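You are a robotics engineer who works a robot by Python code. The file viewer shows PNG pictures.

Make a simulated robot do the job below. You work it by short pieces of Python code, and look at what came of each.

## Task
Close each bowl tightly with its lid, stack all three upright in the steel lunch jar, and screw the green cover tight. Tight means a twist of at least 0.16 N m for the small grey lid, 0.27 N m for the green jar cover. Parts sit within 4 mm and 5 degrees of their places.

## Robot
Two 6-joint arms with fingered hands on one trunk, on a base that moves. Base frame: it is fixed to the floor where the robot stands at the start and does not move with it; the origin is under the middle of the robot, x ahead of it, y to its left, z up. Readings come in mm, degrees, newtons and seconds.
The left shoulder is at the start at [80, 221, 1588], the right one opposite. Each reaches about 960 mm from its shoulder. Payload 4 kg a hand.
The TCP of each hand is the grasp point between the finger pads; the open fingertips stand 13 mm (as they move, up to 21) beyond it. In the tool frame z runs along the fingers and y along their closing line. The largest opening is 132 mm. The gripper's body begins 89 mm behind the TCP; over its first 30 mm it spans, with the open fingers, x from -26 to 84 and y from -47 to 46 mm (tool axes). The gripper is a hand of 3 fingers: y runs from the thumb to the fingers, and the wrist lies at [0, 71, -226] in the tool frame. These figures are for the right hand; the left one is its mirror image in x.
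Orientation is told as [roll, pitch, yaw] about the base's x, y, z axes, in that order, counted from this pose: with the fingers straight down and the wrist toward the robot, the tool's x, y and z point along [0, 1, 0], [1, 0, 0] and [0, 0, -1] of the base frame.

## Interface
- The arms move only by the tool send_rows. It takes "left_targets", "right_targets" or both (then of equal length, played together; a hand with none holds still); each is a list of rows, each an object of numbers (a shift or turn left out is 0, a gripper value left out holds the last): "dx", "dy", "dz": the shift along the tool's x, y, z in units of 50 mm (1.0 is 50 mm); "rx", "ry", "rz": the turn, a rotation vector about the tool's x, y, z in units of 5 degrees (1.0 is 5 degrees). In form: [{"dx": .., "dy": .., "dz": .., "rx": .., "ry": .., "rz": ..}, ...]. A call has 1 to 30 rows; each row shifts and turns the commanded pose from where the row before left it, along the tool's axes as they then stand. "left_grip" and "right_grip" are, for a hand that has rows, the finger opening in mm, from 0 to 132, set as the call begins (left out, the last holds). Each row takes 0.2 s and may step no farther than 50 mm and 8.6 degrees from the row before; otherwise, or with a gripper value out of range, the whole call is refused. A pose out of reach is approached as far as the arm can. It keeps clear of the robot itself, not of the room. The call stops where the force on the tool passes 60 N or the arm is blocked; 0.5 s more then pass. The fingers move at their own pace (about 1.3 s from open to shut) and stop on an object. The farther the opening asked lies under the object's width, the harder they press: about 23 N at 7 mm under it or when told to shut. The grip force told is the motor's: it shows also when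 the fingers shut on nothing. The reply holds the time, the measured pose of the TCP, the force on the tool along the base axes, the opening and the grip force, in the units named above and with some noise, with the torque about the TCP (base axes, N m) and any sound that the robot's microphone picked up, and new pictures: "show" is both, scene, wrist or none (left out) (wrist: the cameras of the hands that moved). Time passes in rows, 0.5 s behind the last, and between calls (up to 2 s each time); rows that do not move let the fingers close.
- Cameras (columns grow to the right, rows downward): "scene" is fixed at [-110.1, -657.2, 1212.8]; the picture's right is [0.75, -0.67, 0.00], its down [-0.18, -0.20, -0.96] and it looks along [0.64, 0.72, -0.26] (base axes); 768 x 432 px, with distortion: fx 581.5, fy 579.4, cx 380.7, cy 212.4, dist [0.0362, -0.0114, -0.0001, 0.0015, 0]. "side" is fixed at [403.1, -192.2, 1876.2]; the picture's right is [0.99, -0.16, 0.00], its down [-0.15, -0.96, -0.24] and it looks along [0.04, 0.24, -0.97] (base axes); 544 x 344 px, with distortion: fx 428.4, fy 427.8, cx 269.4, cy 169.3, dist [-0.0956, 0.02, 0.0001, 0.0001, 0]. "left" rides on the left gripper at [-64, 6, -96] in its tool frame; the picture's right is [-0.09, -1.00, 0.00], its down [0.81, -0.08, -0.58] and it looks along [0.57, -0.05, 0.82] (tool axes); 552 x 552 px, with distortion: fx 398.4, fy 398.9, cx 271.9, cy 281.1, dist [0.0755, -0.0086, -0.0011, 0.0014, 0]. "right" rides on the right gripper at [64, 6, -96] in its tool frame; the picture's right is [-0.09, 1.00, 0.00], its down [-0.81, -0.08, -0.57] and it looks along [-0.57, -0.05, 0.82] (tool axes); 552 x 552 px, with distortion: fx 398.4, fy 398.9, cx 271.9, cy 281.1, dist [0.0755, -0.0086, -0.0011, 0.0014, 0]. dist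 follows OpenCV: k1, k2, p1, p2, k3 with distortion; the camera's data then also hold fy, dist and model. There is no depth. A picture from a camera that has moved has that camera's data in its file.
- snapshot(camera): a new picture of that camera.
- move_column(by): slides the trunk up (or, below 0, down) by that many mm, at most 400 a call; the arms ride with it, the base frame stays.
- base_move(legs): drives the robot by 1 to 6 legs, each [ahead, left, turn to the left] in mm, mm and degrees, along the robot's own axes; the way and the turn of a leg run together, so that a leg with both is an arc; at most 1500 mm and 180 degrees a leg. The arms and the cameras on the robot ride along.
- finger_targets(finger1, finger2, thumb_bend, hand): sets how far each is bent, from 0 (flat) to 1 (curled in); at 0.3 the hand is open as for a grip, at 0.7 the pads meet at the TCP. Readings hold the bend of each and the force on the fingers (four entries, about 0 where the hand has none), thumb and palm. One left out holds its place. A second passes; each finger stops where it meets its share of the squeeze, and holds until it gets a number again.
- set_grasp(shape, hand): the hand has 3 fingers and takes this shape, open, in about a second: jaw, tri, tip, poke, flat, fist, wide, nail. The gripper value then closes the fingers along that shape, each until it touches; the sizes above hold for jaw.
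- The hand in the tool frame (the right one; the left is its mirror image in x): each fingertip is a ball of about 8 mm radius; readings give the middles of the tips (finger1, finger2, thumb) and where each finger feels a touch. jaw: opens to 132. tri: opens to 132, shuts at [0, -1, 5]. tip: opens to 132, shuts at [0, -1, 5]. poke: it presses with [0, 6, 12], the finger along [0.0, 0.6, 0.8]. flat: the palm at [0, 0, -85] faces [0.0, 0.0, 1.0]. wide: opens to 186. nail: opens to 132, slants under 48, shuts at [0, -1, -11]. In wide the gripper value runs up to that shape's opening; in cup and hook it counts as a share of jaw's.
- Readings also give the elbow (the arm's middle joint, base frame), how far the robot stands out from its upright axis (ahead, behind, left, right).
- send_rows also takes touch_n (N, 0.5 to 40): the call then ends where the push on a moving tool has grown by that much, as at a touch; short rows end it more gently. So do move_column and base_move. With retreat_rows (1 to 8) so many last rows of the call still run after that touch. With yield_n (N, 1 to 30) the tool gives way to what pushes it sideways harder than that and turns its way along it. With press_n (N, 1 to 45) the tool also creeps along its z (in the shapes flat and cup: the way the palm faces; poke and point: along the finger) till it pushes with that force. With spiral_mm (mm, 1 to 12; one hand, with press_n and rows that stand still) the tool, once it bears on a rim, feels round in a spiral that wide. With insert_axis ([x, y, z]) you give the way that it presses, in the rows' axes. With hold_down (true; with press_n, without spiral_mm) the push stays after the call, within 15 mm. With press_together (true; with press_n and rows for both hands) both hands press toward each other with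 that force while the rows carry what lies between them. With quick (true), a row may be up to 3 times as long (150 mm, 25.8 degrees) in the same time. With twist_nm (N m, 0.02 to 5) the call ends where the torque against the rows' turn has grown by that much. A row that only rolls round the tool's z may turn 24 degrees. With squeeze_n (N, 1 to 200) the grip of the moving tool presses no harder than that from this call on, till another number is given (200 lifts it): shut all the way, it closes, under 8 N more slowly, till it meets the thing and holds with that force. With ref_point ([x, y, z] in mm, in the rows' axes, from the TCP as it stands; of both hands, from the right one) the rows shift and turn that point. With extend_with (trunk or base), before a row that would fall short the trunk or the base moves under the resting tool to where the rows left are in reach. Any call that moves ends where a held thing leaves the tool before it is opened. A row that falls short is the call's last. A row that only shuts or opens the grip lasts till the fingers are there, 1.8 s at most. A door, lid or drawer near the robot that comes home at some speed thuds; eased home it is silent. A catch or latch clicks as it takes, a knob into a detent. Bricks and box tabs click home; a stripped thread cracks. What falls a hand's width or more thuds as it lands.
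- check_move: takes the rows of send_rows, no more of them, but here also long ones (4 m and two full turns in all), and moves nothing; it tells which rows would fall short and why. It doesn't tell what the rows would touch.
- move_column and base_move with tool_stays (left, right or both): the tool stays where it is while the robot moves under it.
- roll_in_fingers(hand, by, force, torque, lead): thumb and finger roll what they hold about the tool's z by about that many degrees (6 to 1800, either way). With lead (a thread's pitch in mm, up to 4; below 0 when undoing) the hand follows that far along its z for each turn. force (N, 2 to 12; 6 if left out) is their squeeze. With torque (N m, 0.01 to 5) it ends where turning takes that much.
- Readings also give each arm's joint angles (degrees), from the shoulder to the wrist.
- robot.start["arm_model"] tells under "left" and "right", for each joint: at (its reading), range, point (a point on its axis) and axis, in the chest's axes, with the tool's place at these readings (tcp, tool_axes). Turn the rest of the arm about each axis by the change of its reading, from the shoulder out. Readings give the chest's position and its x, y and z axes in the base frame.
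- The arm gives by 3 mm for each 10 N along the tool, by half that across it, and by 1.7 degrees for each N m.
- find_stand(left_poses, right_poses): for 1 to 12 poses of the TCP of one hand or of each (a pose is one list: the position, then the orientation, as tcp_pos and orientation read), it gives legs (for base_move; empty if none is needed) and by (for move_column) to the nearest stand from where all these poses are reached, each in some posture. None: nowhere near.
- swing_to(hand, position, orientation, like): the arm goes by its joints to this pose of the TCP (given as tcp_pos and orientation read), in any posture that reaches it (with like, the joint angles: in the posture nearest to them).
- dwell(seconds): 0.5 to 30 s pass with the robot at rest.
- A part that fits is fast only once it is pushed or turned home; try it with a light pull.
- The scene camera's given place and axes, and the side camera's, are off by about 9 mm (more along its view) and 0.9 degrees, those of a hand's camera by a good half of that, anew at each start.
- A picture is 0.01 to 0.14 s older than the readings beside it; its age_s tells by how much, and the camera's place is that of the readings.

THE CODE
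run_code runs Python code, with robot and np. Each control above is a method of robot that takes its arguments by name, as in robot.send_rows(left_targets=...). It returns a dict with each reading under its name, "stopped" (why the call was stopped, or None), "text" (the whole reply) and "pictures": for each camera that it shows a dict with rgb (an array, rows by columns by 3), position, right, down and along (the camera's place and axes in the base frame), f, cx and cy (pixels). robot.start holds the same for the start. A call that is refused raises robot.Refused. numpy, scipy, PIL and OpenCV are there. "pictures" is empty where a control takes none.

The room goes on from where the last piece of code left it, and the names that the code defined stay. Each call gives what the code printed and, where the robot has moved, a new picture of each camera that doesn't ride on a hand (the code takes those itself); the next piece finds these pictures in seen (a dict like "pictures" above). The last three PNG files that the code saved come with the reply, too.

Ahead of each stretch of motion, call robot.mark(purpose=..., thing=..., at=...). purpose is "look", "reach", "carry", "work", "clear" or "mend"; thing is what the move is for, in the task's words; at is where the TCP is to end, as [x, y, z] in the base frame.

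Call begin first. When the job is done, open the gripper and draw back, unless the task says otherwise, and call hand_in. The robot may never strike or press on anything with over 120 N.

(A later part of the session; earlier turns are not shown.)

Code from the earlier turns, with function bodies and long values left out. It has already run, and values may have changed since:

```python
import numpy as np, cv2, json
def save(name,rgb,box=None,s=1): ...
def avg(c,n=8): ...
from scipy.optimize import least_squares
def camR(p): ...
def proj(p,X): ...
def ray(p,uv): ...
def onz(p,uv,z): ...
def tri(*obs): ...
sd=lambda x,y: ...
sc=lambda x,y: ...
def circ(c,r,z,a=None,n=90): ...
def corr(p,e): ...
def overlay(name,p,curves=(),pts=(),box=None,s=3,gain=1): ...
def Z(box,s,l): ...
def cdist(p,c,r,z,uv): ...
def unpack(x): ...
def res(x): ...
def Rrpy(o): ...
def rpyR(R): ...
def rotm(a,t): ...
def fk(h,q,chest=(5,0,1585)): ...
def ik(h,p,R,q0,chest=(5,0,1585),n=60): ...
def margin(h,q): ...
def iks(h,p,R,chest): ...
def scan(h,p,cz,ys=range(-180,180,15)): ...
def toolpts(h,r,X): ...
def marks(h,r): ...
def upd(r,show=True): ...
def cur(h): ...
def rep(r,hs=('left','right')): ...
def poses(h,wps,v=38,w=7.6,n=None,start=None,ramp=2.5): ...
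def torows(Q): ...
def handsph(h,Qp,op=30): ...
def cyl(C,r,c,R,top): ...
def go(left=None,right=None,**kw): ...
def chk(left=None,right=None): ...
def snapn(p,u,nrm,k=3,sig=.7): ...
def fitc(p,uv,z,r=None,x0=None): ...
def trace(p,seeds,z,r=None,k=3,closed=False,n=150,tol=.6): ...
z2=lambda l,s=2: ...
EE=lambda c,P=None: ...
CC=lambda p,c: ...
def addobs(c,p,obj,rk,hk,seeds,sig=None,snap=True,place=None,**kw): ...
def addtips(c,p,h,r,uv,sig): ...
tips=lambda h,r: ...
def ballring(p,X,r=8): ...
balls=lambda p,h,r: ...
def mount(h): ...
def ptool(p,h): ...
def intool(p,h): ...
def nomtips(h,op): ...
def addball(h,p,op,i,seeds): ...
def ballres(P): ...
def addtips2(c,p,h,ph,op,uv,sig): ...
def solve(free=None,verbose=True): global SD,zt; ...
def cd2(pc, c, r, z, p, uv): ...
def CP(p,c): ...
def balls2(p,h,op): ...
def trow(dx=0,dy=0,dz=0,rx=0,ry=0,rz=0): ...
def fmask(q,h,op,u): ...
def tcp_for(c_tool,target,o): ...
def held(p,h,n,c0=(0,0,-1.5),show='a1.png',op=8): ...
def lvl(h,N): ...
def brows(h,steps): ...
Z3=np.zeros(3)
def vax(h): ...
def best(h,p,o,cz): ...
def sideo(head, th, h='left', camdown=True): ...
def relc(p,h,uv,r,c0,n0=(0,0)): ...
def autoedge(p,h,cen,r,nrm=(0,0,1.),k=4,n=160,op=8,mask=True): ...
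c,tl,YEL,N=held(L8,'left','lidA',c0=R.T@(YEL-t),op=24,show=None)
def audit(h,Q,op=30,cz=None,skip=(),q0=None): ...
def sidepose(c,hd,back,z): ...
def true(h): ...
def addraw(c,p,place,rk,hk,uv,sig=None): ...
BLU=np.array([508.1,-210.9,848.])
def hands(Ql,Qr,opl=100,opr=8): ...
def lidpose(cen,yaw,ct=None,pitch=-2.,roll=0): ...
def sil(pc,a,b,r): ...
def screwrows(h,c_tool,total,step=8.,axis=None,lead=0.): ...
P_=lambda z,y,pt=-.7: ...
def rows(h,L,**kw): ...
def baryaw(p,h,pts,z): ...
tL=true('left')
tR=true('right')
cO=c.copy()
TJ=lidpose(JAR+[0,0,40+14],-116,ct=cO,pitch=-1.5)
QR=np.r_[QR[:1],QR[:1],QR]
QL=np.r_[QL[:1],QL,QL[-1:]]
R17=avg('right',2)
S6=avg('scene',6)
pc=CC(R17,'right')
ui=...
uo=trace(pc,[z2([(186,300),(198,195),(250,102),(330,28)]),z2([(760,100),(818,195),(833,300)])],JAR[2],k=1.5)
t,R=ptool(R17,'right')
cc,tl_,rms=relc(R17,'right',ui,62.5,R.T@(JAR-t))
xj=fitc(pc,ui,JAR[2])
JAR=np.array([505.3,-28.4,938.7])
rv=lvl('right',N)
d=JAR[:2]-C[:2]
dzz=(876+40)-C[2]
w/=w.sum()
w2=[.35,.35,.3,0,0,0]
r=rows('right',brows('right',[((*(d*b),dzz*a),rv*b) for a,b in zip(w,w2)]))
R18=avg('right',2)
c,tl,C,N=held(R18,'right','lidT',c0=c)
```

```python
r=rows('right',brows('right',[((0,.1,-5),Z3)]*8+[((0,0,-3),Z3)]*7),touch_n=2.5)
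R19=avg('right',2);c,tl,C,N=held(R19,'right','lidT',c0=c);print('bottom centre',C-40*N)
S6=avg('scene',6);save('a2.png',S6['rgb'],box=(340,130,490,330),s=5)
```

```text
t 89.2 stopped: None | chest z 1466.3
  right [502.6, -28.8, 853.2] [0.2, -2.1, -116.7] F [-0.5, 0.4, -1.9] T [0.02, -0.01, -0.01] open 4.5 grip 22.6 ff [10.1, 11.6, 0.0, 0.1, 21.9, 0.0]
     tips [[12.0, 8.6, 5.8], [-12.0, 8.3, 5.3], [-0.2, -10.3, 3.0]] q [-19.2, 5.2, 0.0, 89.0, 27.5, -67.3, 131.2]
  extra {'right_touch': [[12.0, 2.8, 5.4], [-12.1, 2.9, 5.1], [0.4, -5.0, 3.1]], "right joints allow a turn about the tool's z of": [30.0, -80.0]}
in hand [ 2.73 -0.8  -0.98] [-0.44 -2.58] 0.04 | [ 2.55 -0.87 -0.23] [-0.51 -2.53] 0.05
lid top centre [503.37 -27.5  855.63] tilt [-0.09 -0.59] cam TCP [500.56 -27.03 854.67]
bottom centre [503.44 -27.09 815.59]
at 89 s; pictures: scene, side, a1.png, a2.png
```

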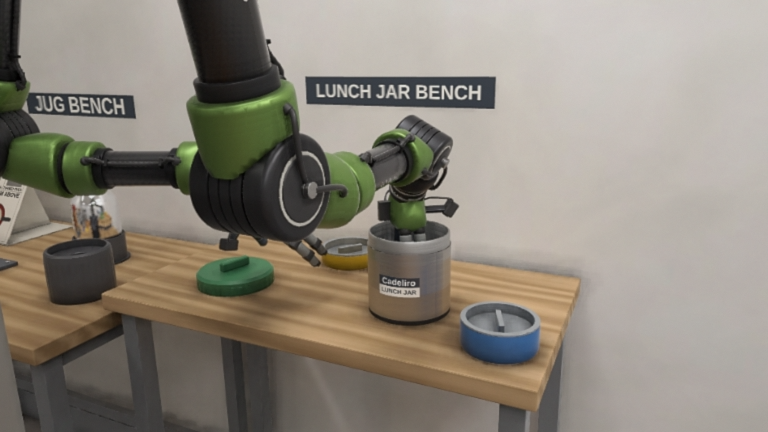

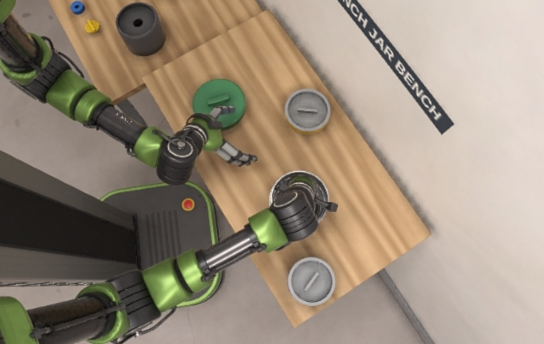

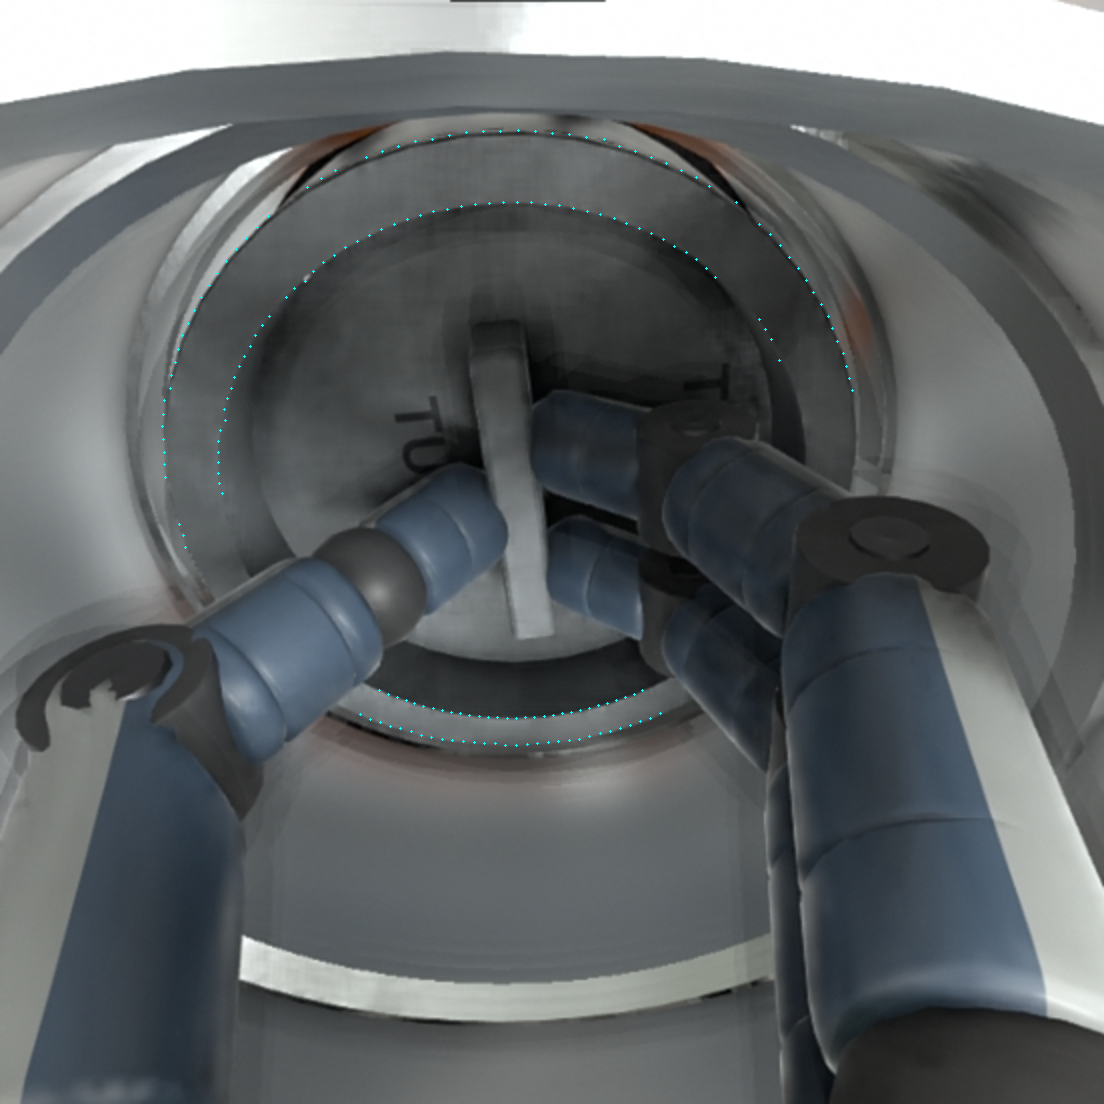

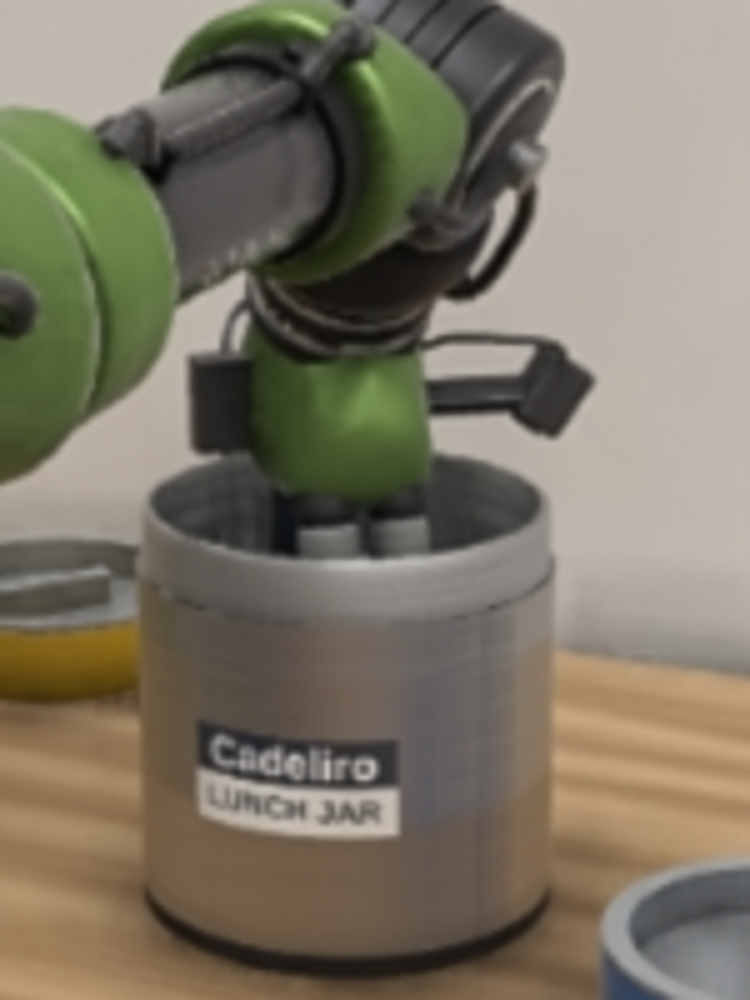

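```python
r=rows('right',brows('right',[((.3,-.2,-2),Z3)]*2+[((0,0,-1.6),Z3)]*5),touch_n=2.5)
R19=avg('right',2);c,tl,C,N=held(R19,'right','lidT',c0=c);print('bottom centre',C-40*N)
```

```text
t 90.3 stopped: stopped in row 3 (right hand): the force on the tool changed by as much as was asked; the commanded pose now lies on the row's line, as far along as the tool got | chest z 1466.3
  right [503.3, -28.8, 852.7] [0.2, -2.1, -116.7] F [-0.7, 0.4, -0.1] T [0.01, 0.05, -0.01] open 4.5 grip 23.5 ff [10.3, 11.7, 0.1, 0.0, 22.4, 0.0]
     tips [[12.0, 8.6, 5.8], [-12.0, 8.3, 5.3], [-0.2, -10.3, 3.0]] q [-19.1, 5.2, 0.0, 88.7, 27.6, -67.1, 130.9]
  extra {'right_touch': [[11.7, 3.3, 5.9], [-12.1, 3.9, 5.2], [0.3, -5.0, 3.2]], "right joints allow a turn about the tool's z of": [30.0, -90.0], 'stopped in row 3 (right hand)': "the force on the tool changed by as much as was asked; the commanded pose now lies on the row's line, as far along as the tool got"}
in hand [ 2.71 -0.81 -1.05] [-0.31 -2.27] 0.04 | [ 2.51 -0.92 -0.25] [-0.4  -2.11] 0.05
lid top centre [505.18 -28.38 853.3 ] tilt [-0.05 -0.21] cam TCP [502.38 -27.92 852.26]
bottom centre [505.21 -28.24 813.26]
at 90 s; pictures: scene, side, a1.png
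```

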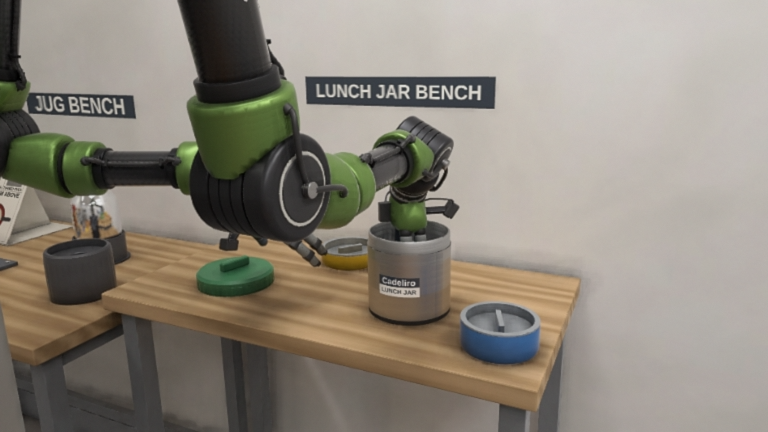

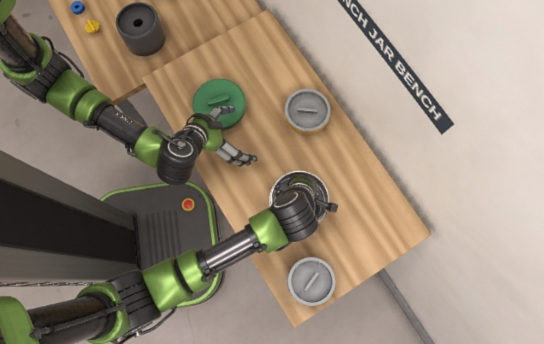

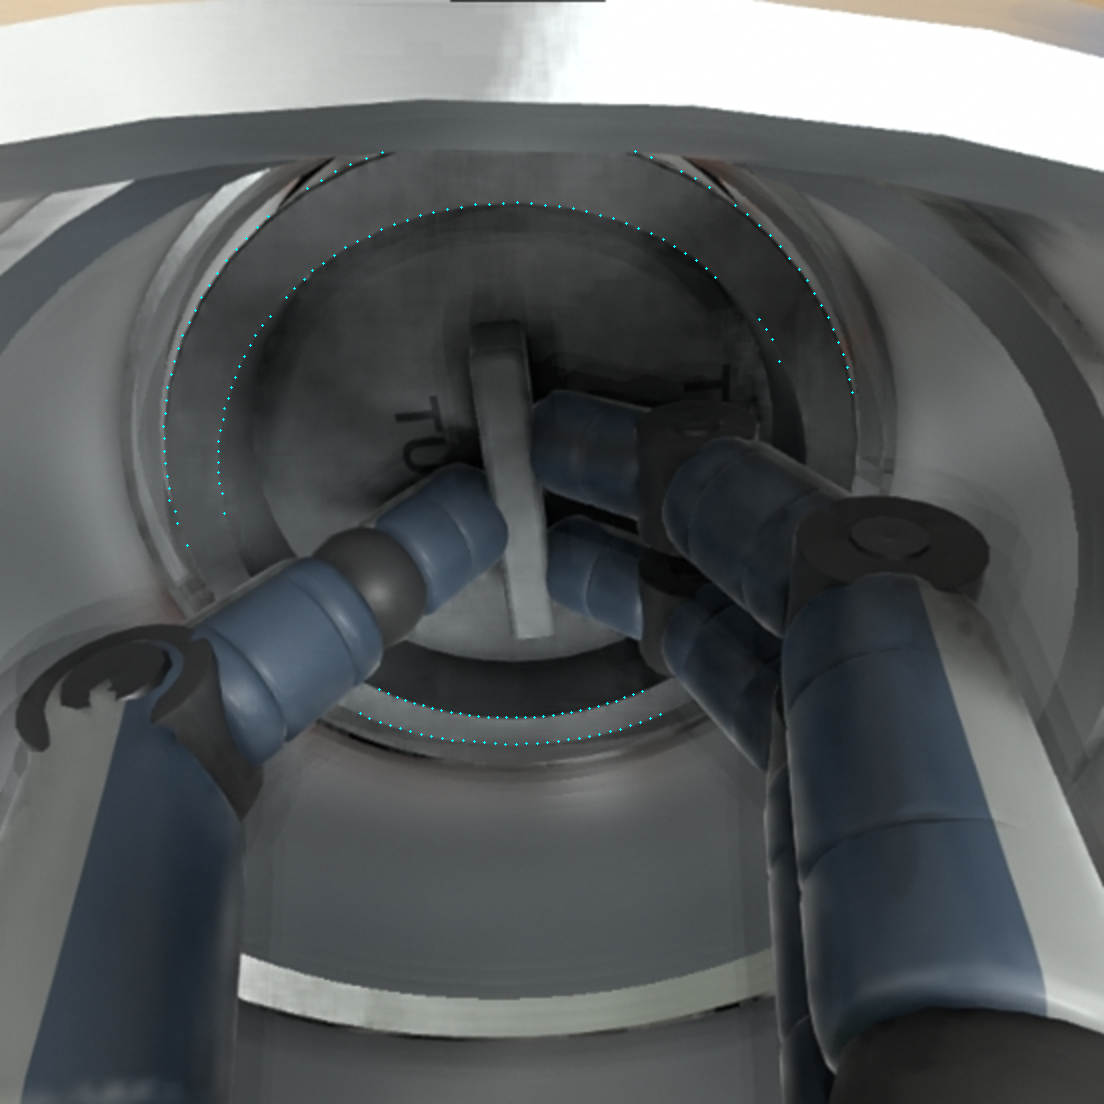

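```python
ORJ=C.copy()
robot.mark(purpose='clear',thing='orange bowl in the steel lunch jar',at=[503,-29,973])
r=rows('right',[trow()],right_grip=15)
if r['right_grasp_force']<2:
    r=upd(robot.move_column(by=120));rep(r);print(r['trunk travel left (down, up)'])
    R20=avg('right',2);t,R=ptool(R20,'right');c,tl,C,N=held(R20,'right','lidT',c0=R.T@(ORJ-t),op=15)
```

```text
t 91.4 stopped: None | chest z 1466.3
  right [503.0, -29.2, 852.9] [0.2, -2.1, -116.7] F [-0.5, -0.5, 0.0] T [0.05, 0.0, -0.03] open 13.6 grip 0.1 ff [0.1, 0.0, 0.0, 0.0, 1.6, 0.0]
     tips [[12.4, 13.8, 4.3], [-12.1, 12.9, 5.4], [0.0, -16.1, 2.6]] q [-19.1, 5.2, 0.0, 88.8, 27.6, -67.1, 130.9]
  extra {'left_mean force': [0.3, 0.18, 0.06], 'right_mean force': [-0.07, 0.02, 0.16], 'right_touch': [None, None, [-1.0, -56.7, -42.0]], "right joints allow a turn about the tool's z of": [30.0, -90.0]}
t 93.3 stopped: None | chest z 1585.9
  left [394.9, 160.9, 1007.1] [40.3, 0.1, -79.6] F [0.2, 0.1, -0.1] T [0.0, 0.02, -0.03] open 121.4 grip 0.1 ff [0.0, 0.0, 0.0, 0.1, 0.0, 0.0]
     tips [[-11.6, 69.3, 4.9], [10.8, 68.7, 5.1], [-0.3, -69.5, 4.0]] q [-40.9, -21.2, 0.0, 110.3, -53.4, -100.5, -28.2]
  right [503.4, -29.2, 971.8] [0.2, -2.1, -116.7] F [0.2, 0.8, 0.4] T [-0.02, 0.01, -0.02] open 14.1 grip 0.0 ff [0.1, 0.1, 0.0, 0.0, 0.0, 0.0]
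     tips [[12.0, 15.0, 4.4], [-12.5, 15.9, 5.1], [-0.2, -16.4, 3.5]] q [-19.1, 5.3, 0.0, 88.4, 27.7, -66.9, 130.8]
[-839.0, 1.0]
in hand [  2.08  -5.02 119.03] [-0.46 -2.89] 0.03 | [  2.37  -4.27 118.57] [ 0.48 -3.74] 0.09
lid top centre [504.97 -28.58 852.36] tilt [-0.06 -0.85] cam TCP [502.56 -28.1  971.49]
at 93 s; pictures: scene, side, a1.png
```

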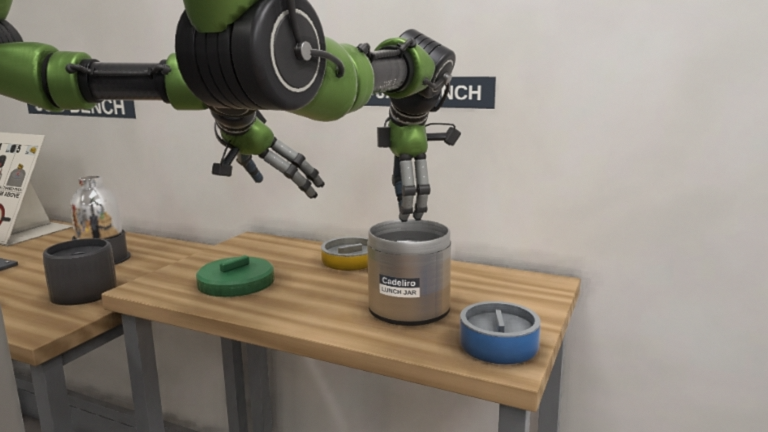

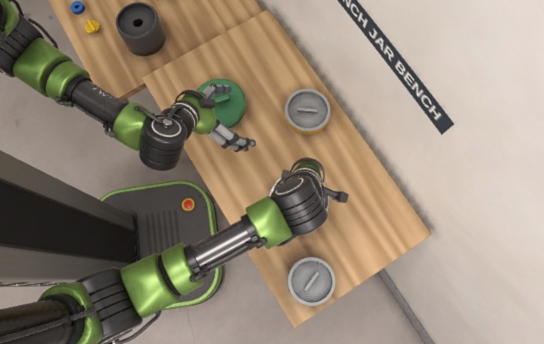

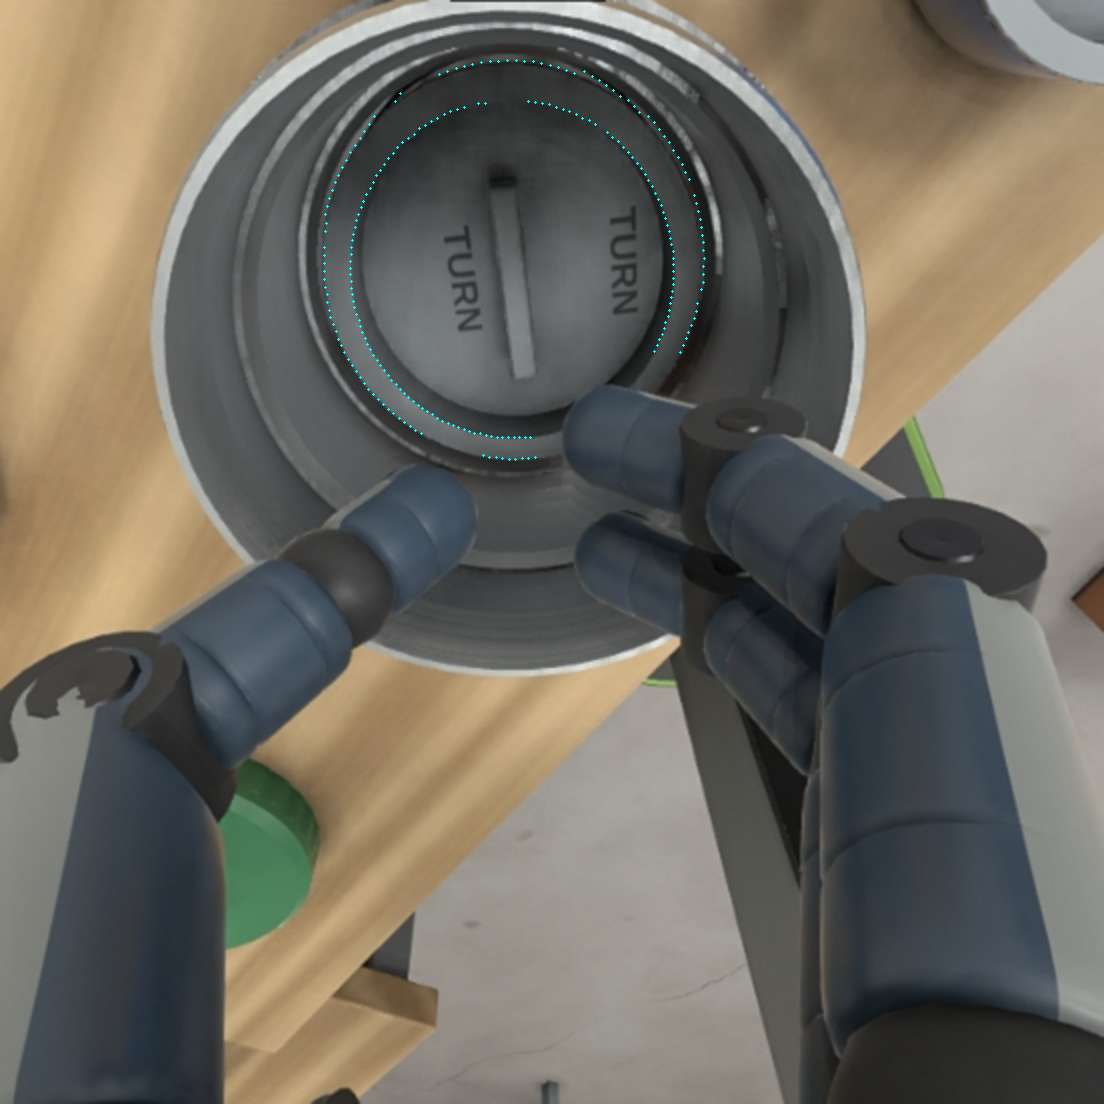

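```python
np.set_printoptions(precision=1)
pc=CC(R20,'right')
ui2=trace(pc,[z2([(250,548),(165,335),(200,185),(300,70),(420,17)]),z2([(600,20),(720,78),(820,200),(853,330),(838,440)]),z2([(380,642),(520,668),(660,636)])],JAR[2],k=2)
t,R=ptool(R20,'right');cc,tl_,rms=relc(R20,'right',ui2,63.0,R.T@(JAR-t),n0=(0,-.04));print('jar',t+R@cc,tl_,fitc(pc,ui2,JAR[2]))
D4=avg('side',6);pc=CC(D4,'side');A=onz(pc,Z((210,100),5,[(478,950),(540,865)]),848);d=A[1]-A[0];yb=np.degrees(np.arctan2(d[1],d[0]))-90;print(A.mean(0),yb)
tL=true('left');tR=true('right')
QR=poses('right',[(506,-110,975,0,-2,-90),(508,-190,925,0,-1,-55),(*BLU[:2],848+21,0,0,yb)],start=tR,v=34)
QL=poses('left',[(500,205,940,15,0,-97),(580.5,220.8,835.7+21,0,0,-104.8)],start=tL,n=len(QR)-1)
audit('left',QL,op=60,skip=('yellow',));audit('right',QR,op=22,skip=('blue',));print([hands(a,[b],opl=100) for a,b in zip(QL,QR)])
c_=robot.check_move(left_targets=torows(QL),right_targets=torows(QR))['text'];print(c_)
if 'fall short' not in c_:
    robot.mark(purpose='reach',thing='blue bowl (right hand) and yellow bowl (left hand)',at=[508,-211,848])
    r=go(QL,QR,left_grip=22,right_grip=22);rep(r)
    R21=avg('right',2);t,R=ptool(R21,'right');c,tl,C,N=held(R21,'right','lidB',c0=R.T@(BLU-t),op=22)
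    L21=avg('left',2);t,R=ptool(L21,'left');cl,tll,CL,NL=held(L21,'left','lidA',c0=R.T@(YEL-t),op=22,show='a2.png')
```

```text
jar [505.1 -28.3 938.7] [-0.1 -2.1] [505.2 -28.3  63. ]
[ 508.5 -211.6  848. ] -46.73118907437174
left 12 rows; margins [14, 16, 20, 24, 27, 30, 32, 34, 36, 38, 41, 45, 38] q end [ -8.  25.  41. -44. -68. -78.] max dq 11
   clear {'wall': 55, 'table': 40}
right 12 rows; margins [40, 45, 40, 34, 28, 22, 17, 13, 10, 8, 8, 11, 13] q end [   5.   21.   49.   26. -101.   40.] max dq 9
   clear {'table': 52, 'jar': 19}
[110.9, 121.0, 140.1, 155.8, 175.3, 185.2, 193.4, 205.2, 220.7, 240.0, 250.2, 256.5, 259.8]
every row is in reach
left fingertips at the last pose, as now bent (base frame): [[552.0, 158.0, 853.0], [575.0, 152.0, 853.0], [599.0, 289.0, 854.0]]
right fingertips at the last pose, as now bent (base frame): [[528.0, -214.0, 865.0], [511.0, -231.0, 865.0], [498.0, -200.0, 866.0]]
t 96.3 stopped: None | chest z 1586.3
  left [581.0, 220.2, 858.4] [-0.2, 0.1, -104.8] F [0.3, -0.1, -0.4] T [-0.04, 0.0, 0.01] open 22.1 grip 0.0 ff [0.0, 0.1, 0.1, 0.0, 0.1, 0.0]
     tips [[-12.2, 18.4, 5.6], [12.3, 19.1, 4.8], [-0.1, -19.8, 3.7]] q [-8.1, 24.3, 0.0, 41.5, -43.8, -67.5, -78.5]
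  right [508.2, -212.2, 870.0] [0.1, -0.1, -46.4] F [-0.2, 0.1, -0.7] T [0.0, 0.04, 0.0] open 21.8 grip 0.0 ff [0.1, 0.0, 0.0, 0.0, 0.0, 0.1]
     tips [[12.0, 19.2, 5.4], [-11.7, 19.6, 4.9], [-0.2, -20.2, 4.7]] q [5.2, 20.4, 0.0, 50.1, 25.7, -101.4, 39.3]
  extra {"left joints allow a turn about the tool's z of": [70.0, -20.0], "right joints allow a turn about the tool's z of": [120.0, -220.0]}
in hand [ 0.6 -1.4 23.1] [-0.2 -0.1] 0.03 | [ 0.1 -1.4 23.4] [0.3 0.1] 0.04
lid top centre [ 507.3 -209.5  848.1] tilt [ 0.2 -0.1] cam TCP [ 507.8 -211.   871.2]
in hand [-1.9  1.3 22.7] [0.1 0.1] 0.03 | [-1.9  1.4 22.9] [ 0.  -0.1] 0.06
lid top centre [581.  220.6 836.9] tilt [0.  0.1] cam TCP [583.2 221.3 859.6]
at 96 s; pictures: scene, side, a1.png, a2.png
```

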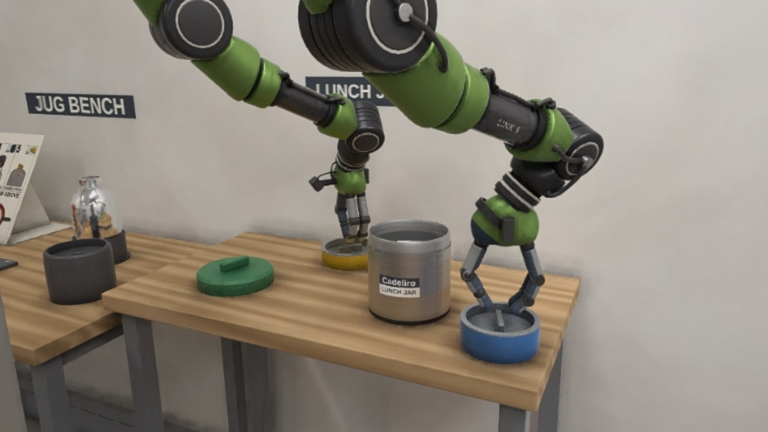

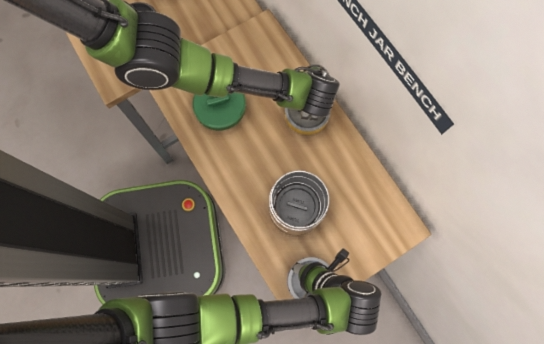

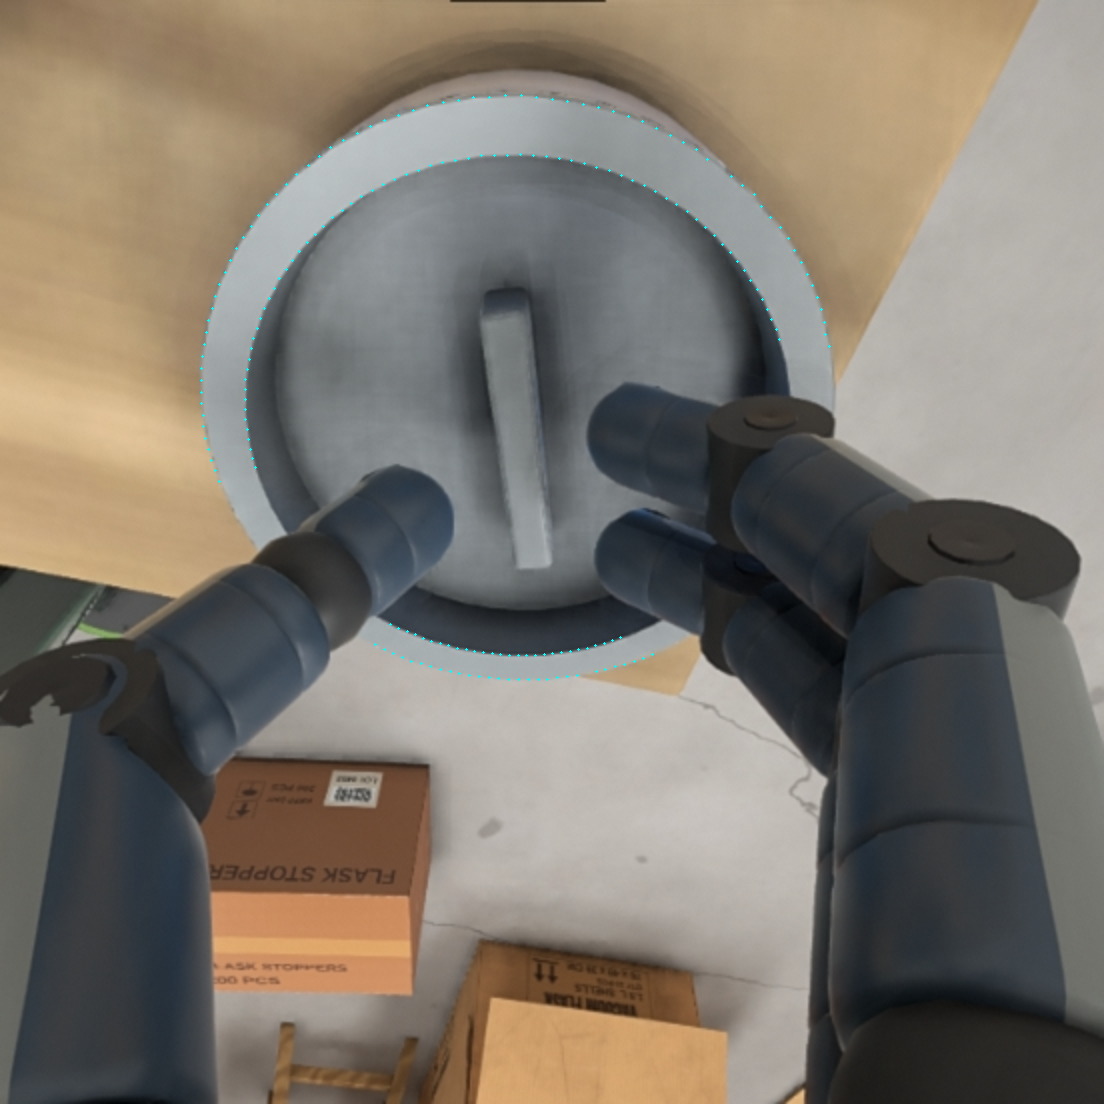

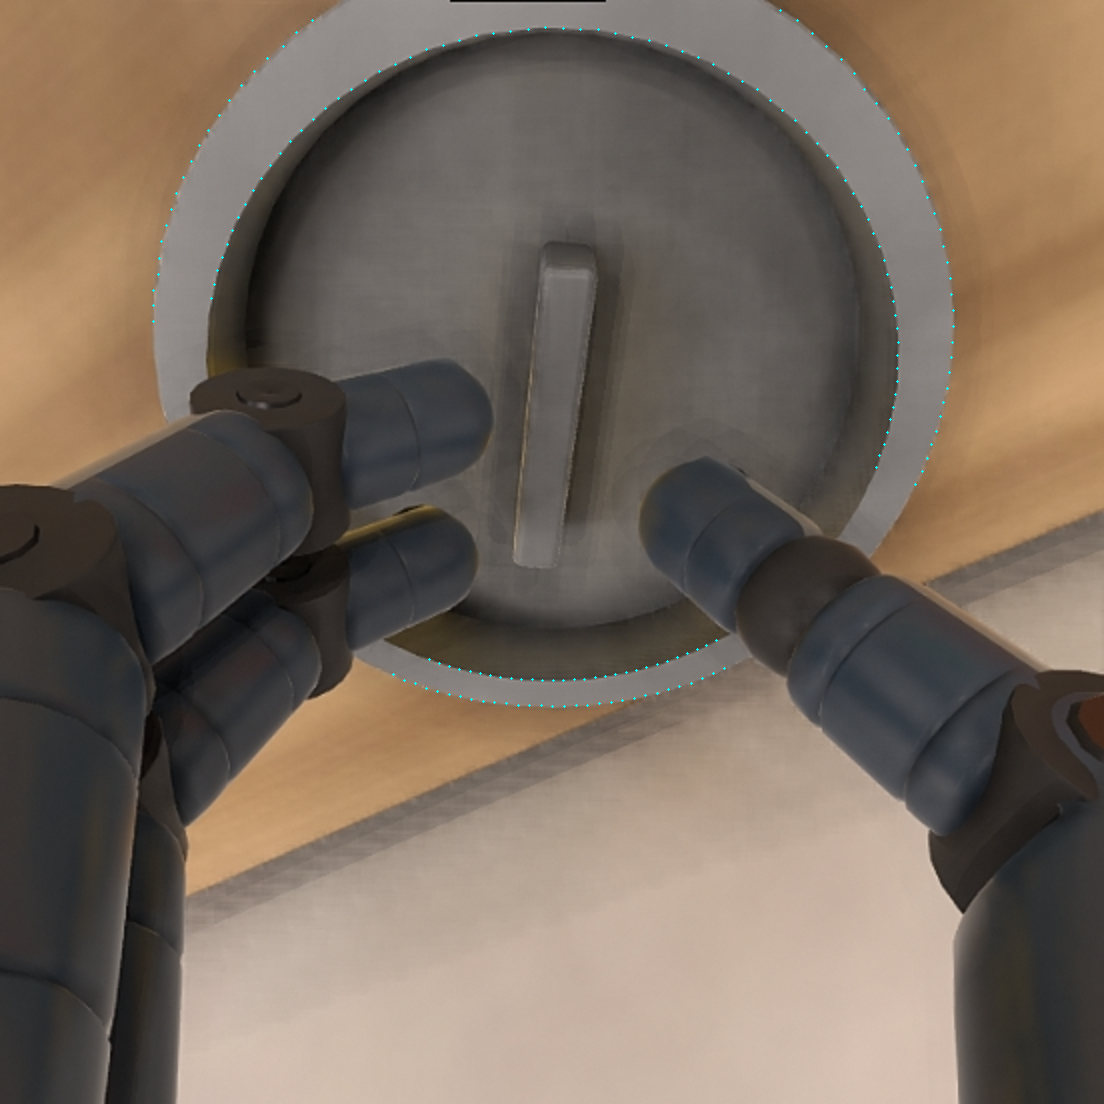

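```python
def down(c,stop=.2):
    w=np.array([.25,.25,.2,.12,.1,.08]);w2=[.4,.4,.2,0,0,0]
    return [trow(float(c[0]*b),float((c[1]+.5)*b),float((c[2]-stop)*a)) for a,b in zip(w,w2)]
r=upd(robot.send_rows(left_targets=down(cl),right_targets=down(c),touch_n=3));rep(r)
for h,n in(('right','lidB'),('left','lidA')): held(avg(h,1),h,n,c0=(0,-.5,.3),op=22,show=None)
r=upd(robot.send_rows(left_targets=[trow()]*2,right_targets=[trow()]*2,left_grip=0,right_grip=0));rep(r)
R22=avg('right',2);c,tl,C,N=held(R22,'right','lidB',c0=(0,-.5,-1))
L22=avg('left',2);cl,tll,CL,NL=held(L22,'left','lidA',c0=(0,-.5,-1),show='a2.png')
```

```text
t 98.6 stopped: None | chest z 1586.3
  left [579.6, 218.9, 835.3] [-0.1, 0.2, -104.8] F [0.0, 0.0, 1.6] T [0.02, -0.01, 0.0] open 22.1 grip 0.0 ff [0.1, 0.0, 0.0, 0.0, 1.4, 0.0]
     tips [[-12.2, 18.4, 5.6], [12.3, 19.1, 4.8], [-0.1, -19.8, 3.7]] q [-8.4, 28.9, 0.0, 29.0, -46.6, -62.0, -72.1]
  right [508.9, -210.5, 849.0] [0.1, 0.0, -46.7] F [0.6, -0.3, 0.4] T [0.02, 0.02, 0.01] open 21.8 grip 0.0 ff [0.1, 0.0, 0.0, 0.0, 0.0, 0.0]
     tips [[12.0, 19.2, 5.4], [-11.7, 19.6, 4.9], [-0.2, -20.2, 4.7]] q [5.0, 23.6, 0.0, 40.5, 25.4, -95.5, 36.8]
  extra {'left_touch': [None, None, [0.4, -22.3, 15.1]], "left joints allow a turn about the tool's z of": [70.0, -10.0], "right joints allow a turn about the tool's z of": [120.0, -220.0]}
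in hand [-0.5 -0.6 -0.5] [-0.2 -0.1] 0.03 | [-0.9 -0.6 -0.1] [ 0.1 -0.1] 0.05
lid top centre [ 506.9 -209.5  847.1] tilt [ 0.1 -0.1] cam TCP [ 507.6 -209.6  846.5]
in hand [-0.8 -1.  -0.3] [0.1 0.2] 0.04 | [-0.9 -0.8  0.1] [0.3 0. ] 0.05
lid top centre [578.6 219.6 837. ] tilt [-0.1  0. ] cam TCP [579.1 218.5 836.7]
t 100.1 stopped: None | chest z 1586.3
  left [578.1, 220.2, 834.6] [-0.2, 0.1, -104.8] F [-0.2, 1.2, 0.5] T [-0.03, -0.03, -0.03] open 5.8 grip 22.4 ff [10.7, 11.0, 0.0, 0.0, 22.1, 0.0]
     tips [[-11.4, 10.1, 4.2], [11.8, 9.7, 5.5], [0.0, -9.1, 3.2]] q [-8.3, 28.3, 0.0, 30.1, -46.3, -62.3, -72.6]
  right [509.0, -210.6, 849.0] [0.1, -0.1, -46.7] F [0.1, 0.5, -0.5] T [-0.04, -0.02, -0.04] open 3.9 grip 23.1 ff [11.3, 11.0, 0.0, 0.0, 22.3, 0.0]
     tips [[11.8, 9.5, 5.7], [-12.0, 9.5, 5.2], [-0.1, -9.3, 2.7]] q [5.0, 23.5, 0.0, 40.7, 25.4, -95.5, 36.8]
  extra {'left_mean force': [0.08, -0.22, 0.39], 'left_touch': [[-11.7, 5.5, 3.7], [11.3, 4.0, 5.0], [0.2, -4.0, 2.9]], 'right_mean force': [0.08, -0.03, 0.12], 'right_touch': [[12.4, 5.3, 4.7], [-10.4, 4.4, 5.3], [-0.3, -2.7, 3.4]], "left joints allow a turn about the tool's z of": [70.0, -10.0], "right joints allow a turn about the tool's z of": [120.0, -220.0]}
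in hand [-0.5  0.8 -1.4] [-0.  -1.1] 0.03 | [-1.   0.8 -1. ] [ 0.2 -1.1] 0.04
lid top centre [ 507.8 -210.5  848. ] tilt [ 0.7 -0.9] cam TCP [ 507.7 -209.6  846.5]
in hand [ 0.6 -0.  -1.2] [ 0.1 -1. ] 0.04 | [ 0.4  0.  -1. ] [ 0.2 -1.1] 0.05
lid top centre [580.7 219.2 837.2] tilt [-0.2 -1. ] cam TCP [580.1 219.3 836. ]
at 100 s; pictures: scene, side, a1.png, a2.png
```

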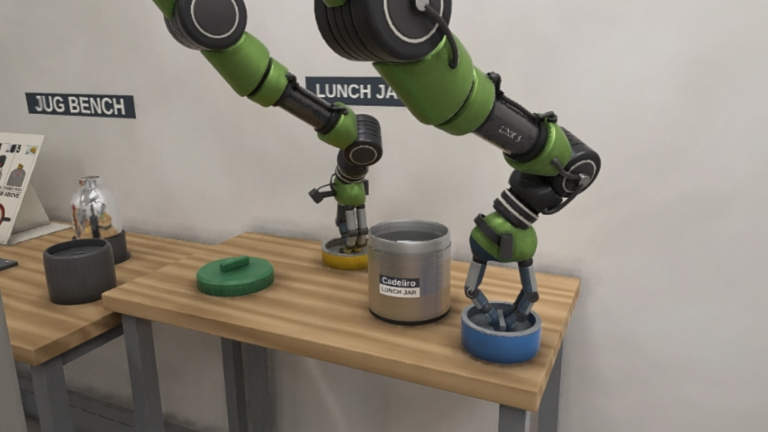

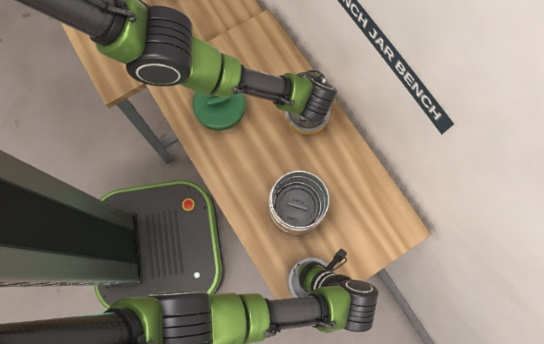

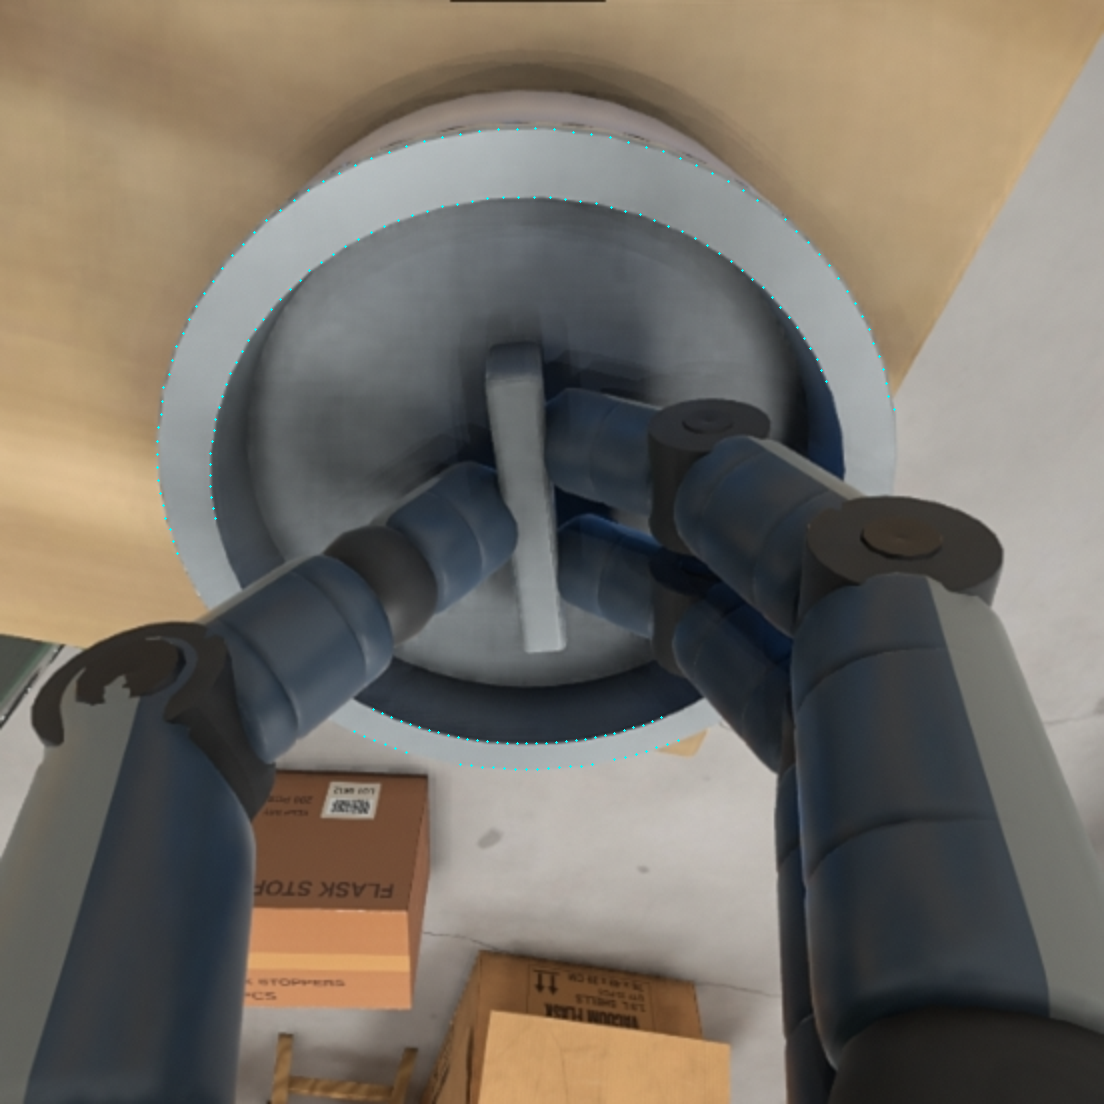

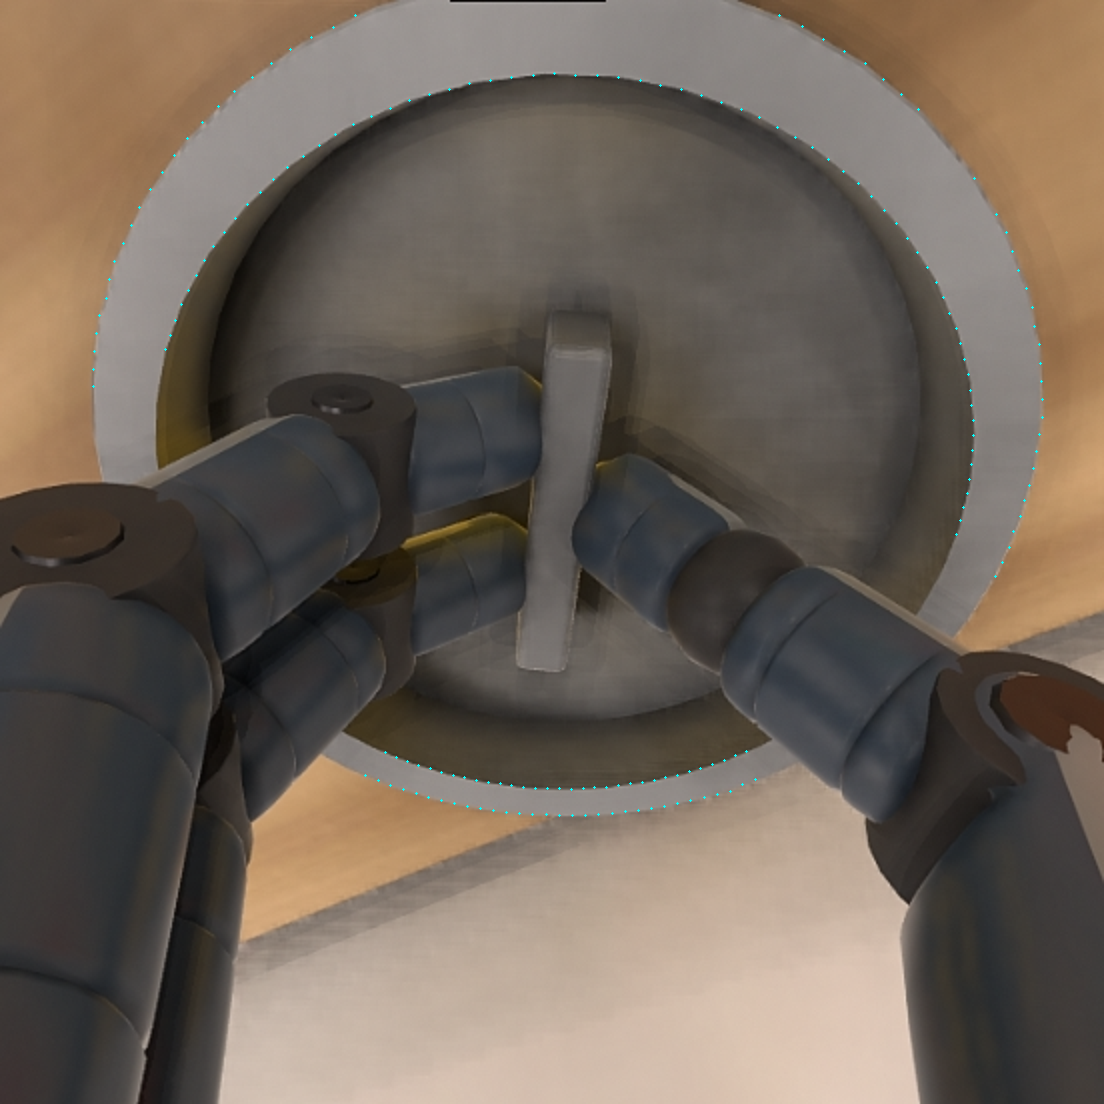

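```python
robot.mark(purpose='carry',thing='blue bowl into the steel lunch jar (light pull on both lids first)',at=[505,-28,896])
up=lambda h:brows(h,[((0,0,3),Z3),((0,0,5),Z3),((0,0,6),Z3)])
r=upd(robot.send_rows(left_targets=up('left'),right_targets=up('right')));rep(r)
S7=avg('scene',6);save('a2.png',S7['rgb'],box=(290,210,560,380),s=5)
R22=avg('right',2);c,tl,C,N=held(R22,'right','lidB',c0=c,show=None)
```

```text
t 101.4 stopped: None | chest z 1585.6
  left [579.1, 219.9, 849.2] [-0.2, 0.1, -104.8] F [-0.2, 0.2, -1.5] T [0.01, -0.02, -0.02] open 5.8 grip 22.9 ff [10.6, 11.0, 0.0, 0.1, 22.4, 0.1]
     tips [[-11.4, 10.1, 4.2], [11.8, 9.7, 5.5], [0.0, -9.1, 3.2]] q [-8.3, 25.0, 0.0, 38.7, -44.5, -66.1, -76.7]
  right [508.1, -210.1, 860.4] [0.1, 0.0, -46.7] F [-0.3, 0.1, -1.6] T [0.02, -0.01, 0.01] open 3.9 grip 23.3 ff [11.5, 11.1, 0.1, 0.1, 23.3, 0.1]
     tips [[11.8, 9.5, 5.7], [-12.0, 9.5, 5.2], [-0.1, -9.3, 2.7]] q [5.0, 21.3, 0.0, 46.9, 25.6, -99.2, 38.5]
  extra {'left_touch': [[-12.1, 4.6, 4.0], [11.0, 4.3, 4.8], [-0.4, -4.0, 3.7]], 'right_touch': [[11.8, 5.1, 5.0], [-11.9, 4.8, 4.8], [0.2, -3.0, 4.9]], "left joints allow a turn about the tool's z of": [70.0, -20.0], "right joints allow a turn about the tool's z of": [120.0, -220.0]}
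in hand [-0.6  1.  -1.4] [ 0.1 -2.1] 0.03 | [-1.   0.9 -0.8] [ 0.2 -2.3] 0.04
lid top centre [ 508.1 -212.1  863.1] tilt [ 1.3 -1.7] cam TCP [ 507.9 -211.   861.8]
at 101 s; pictures: scene, side, a2.png
```

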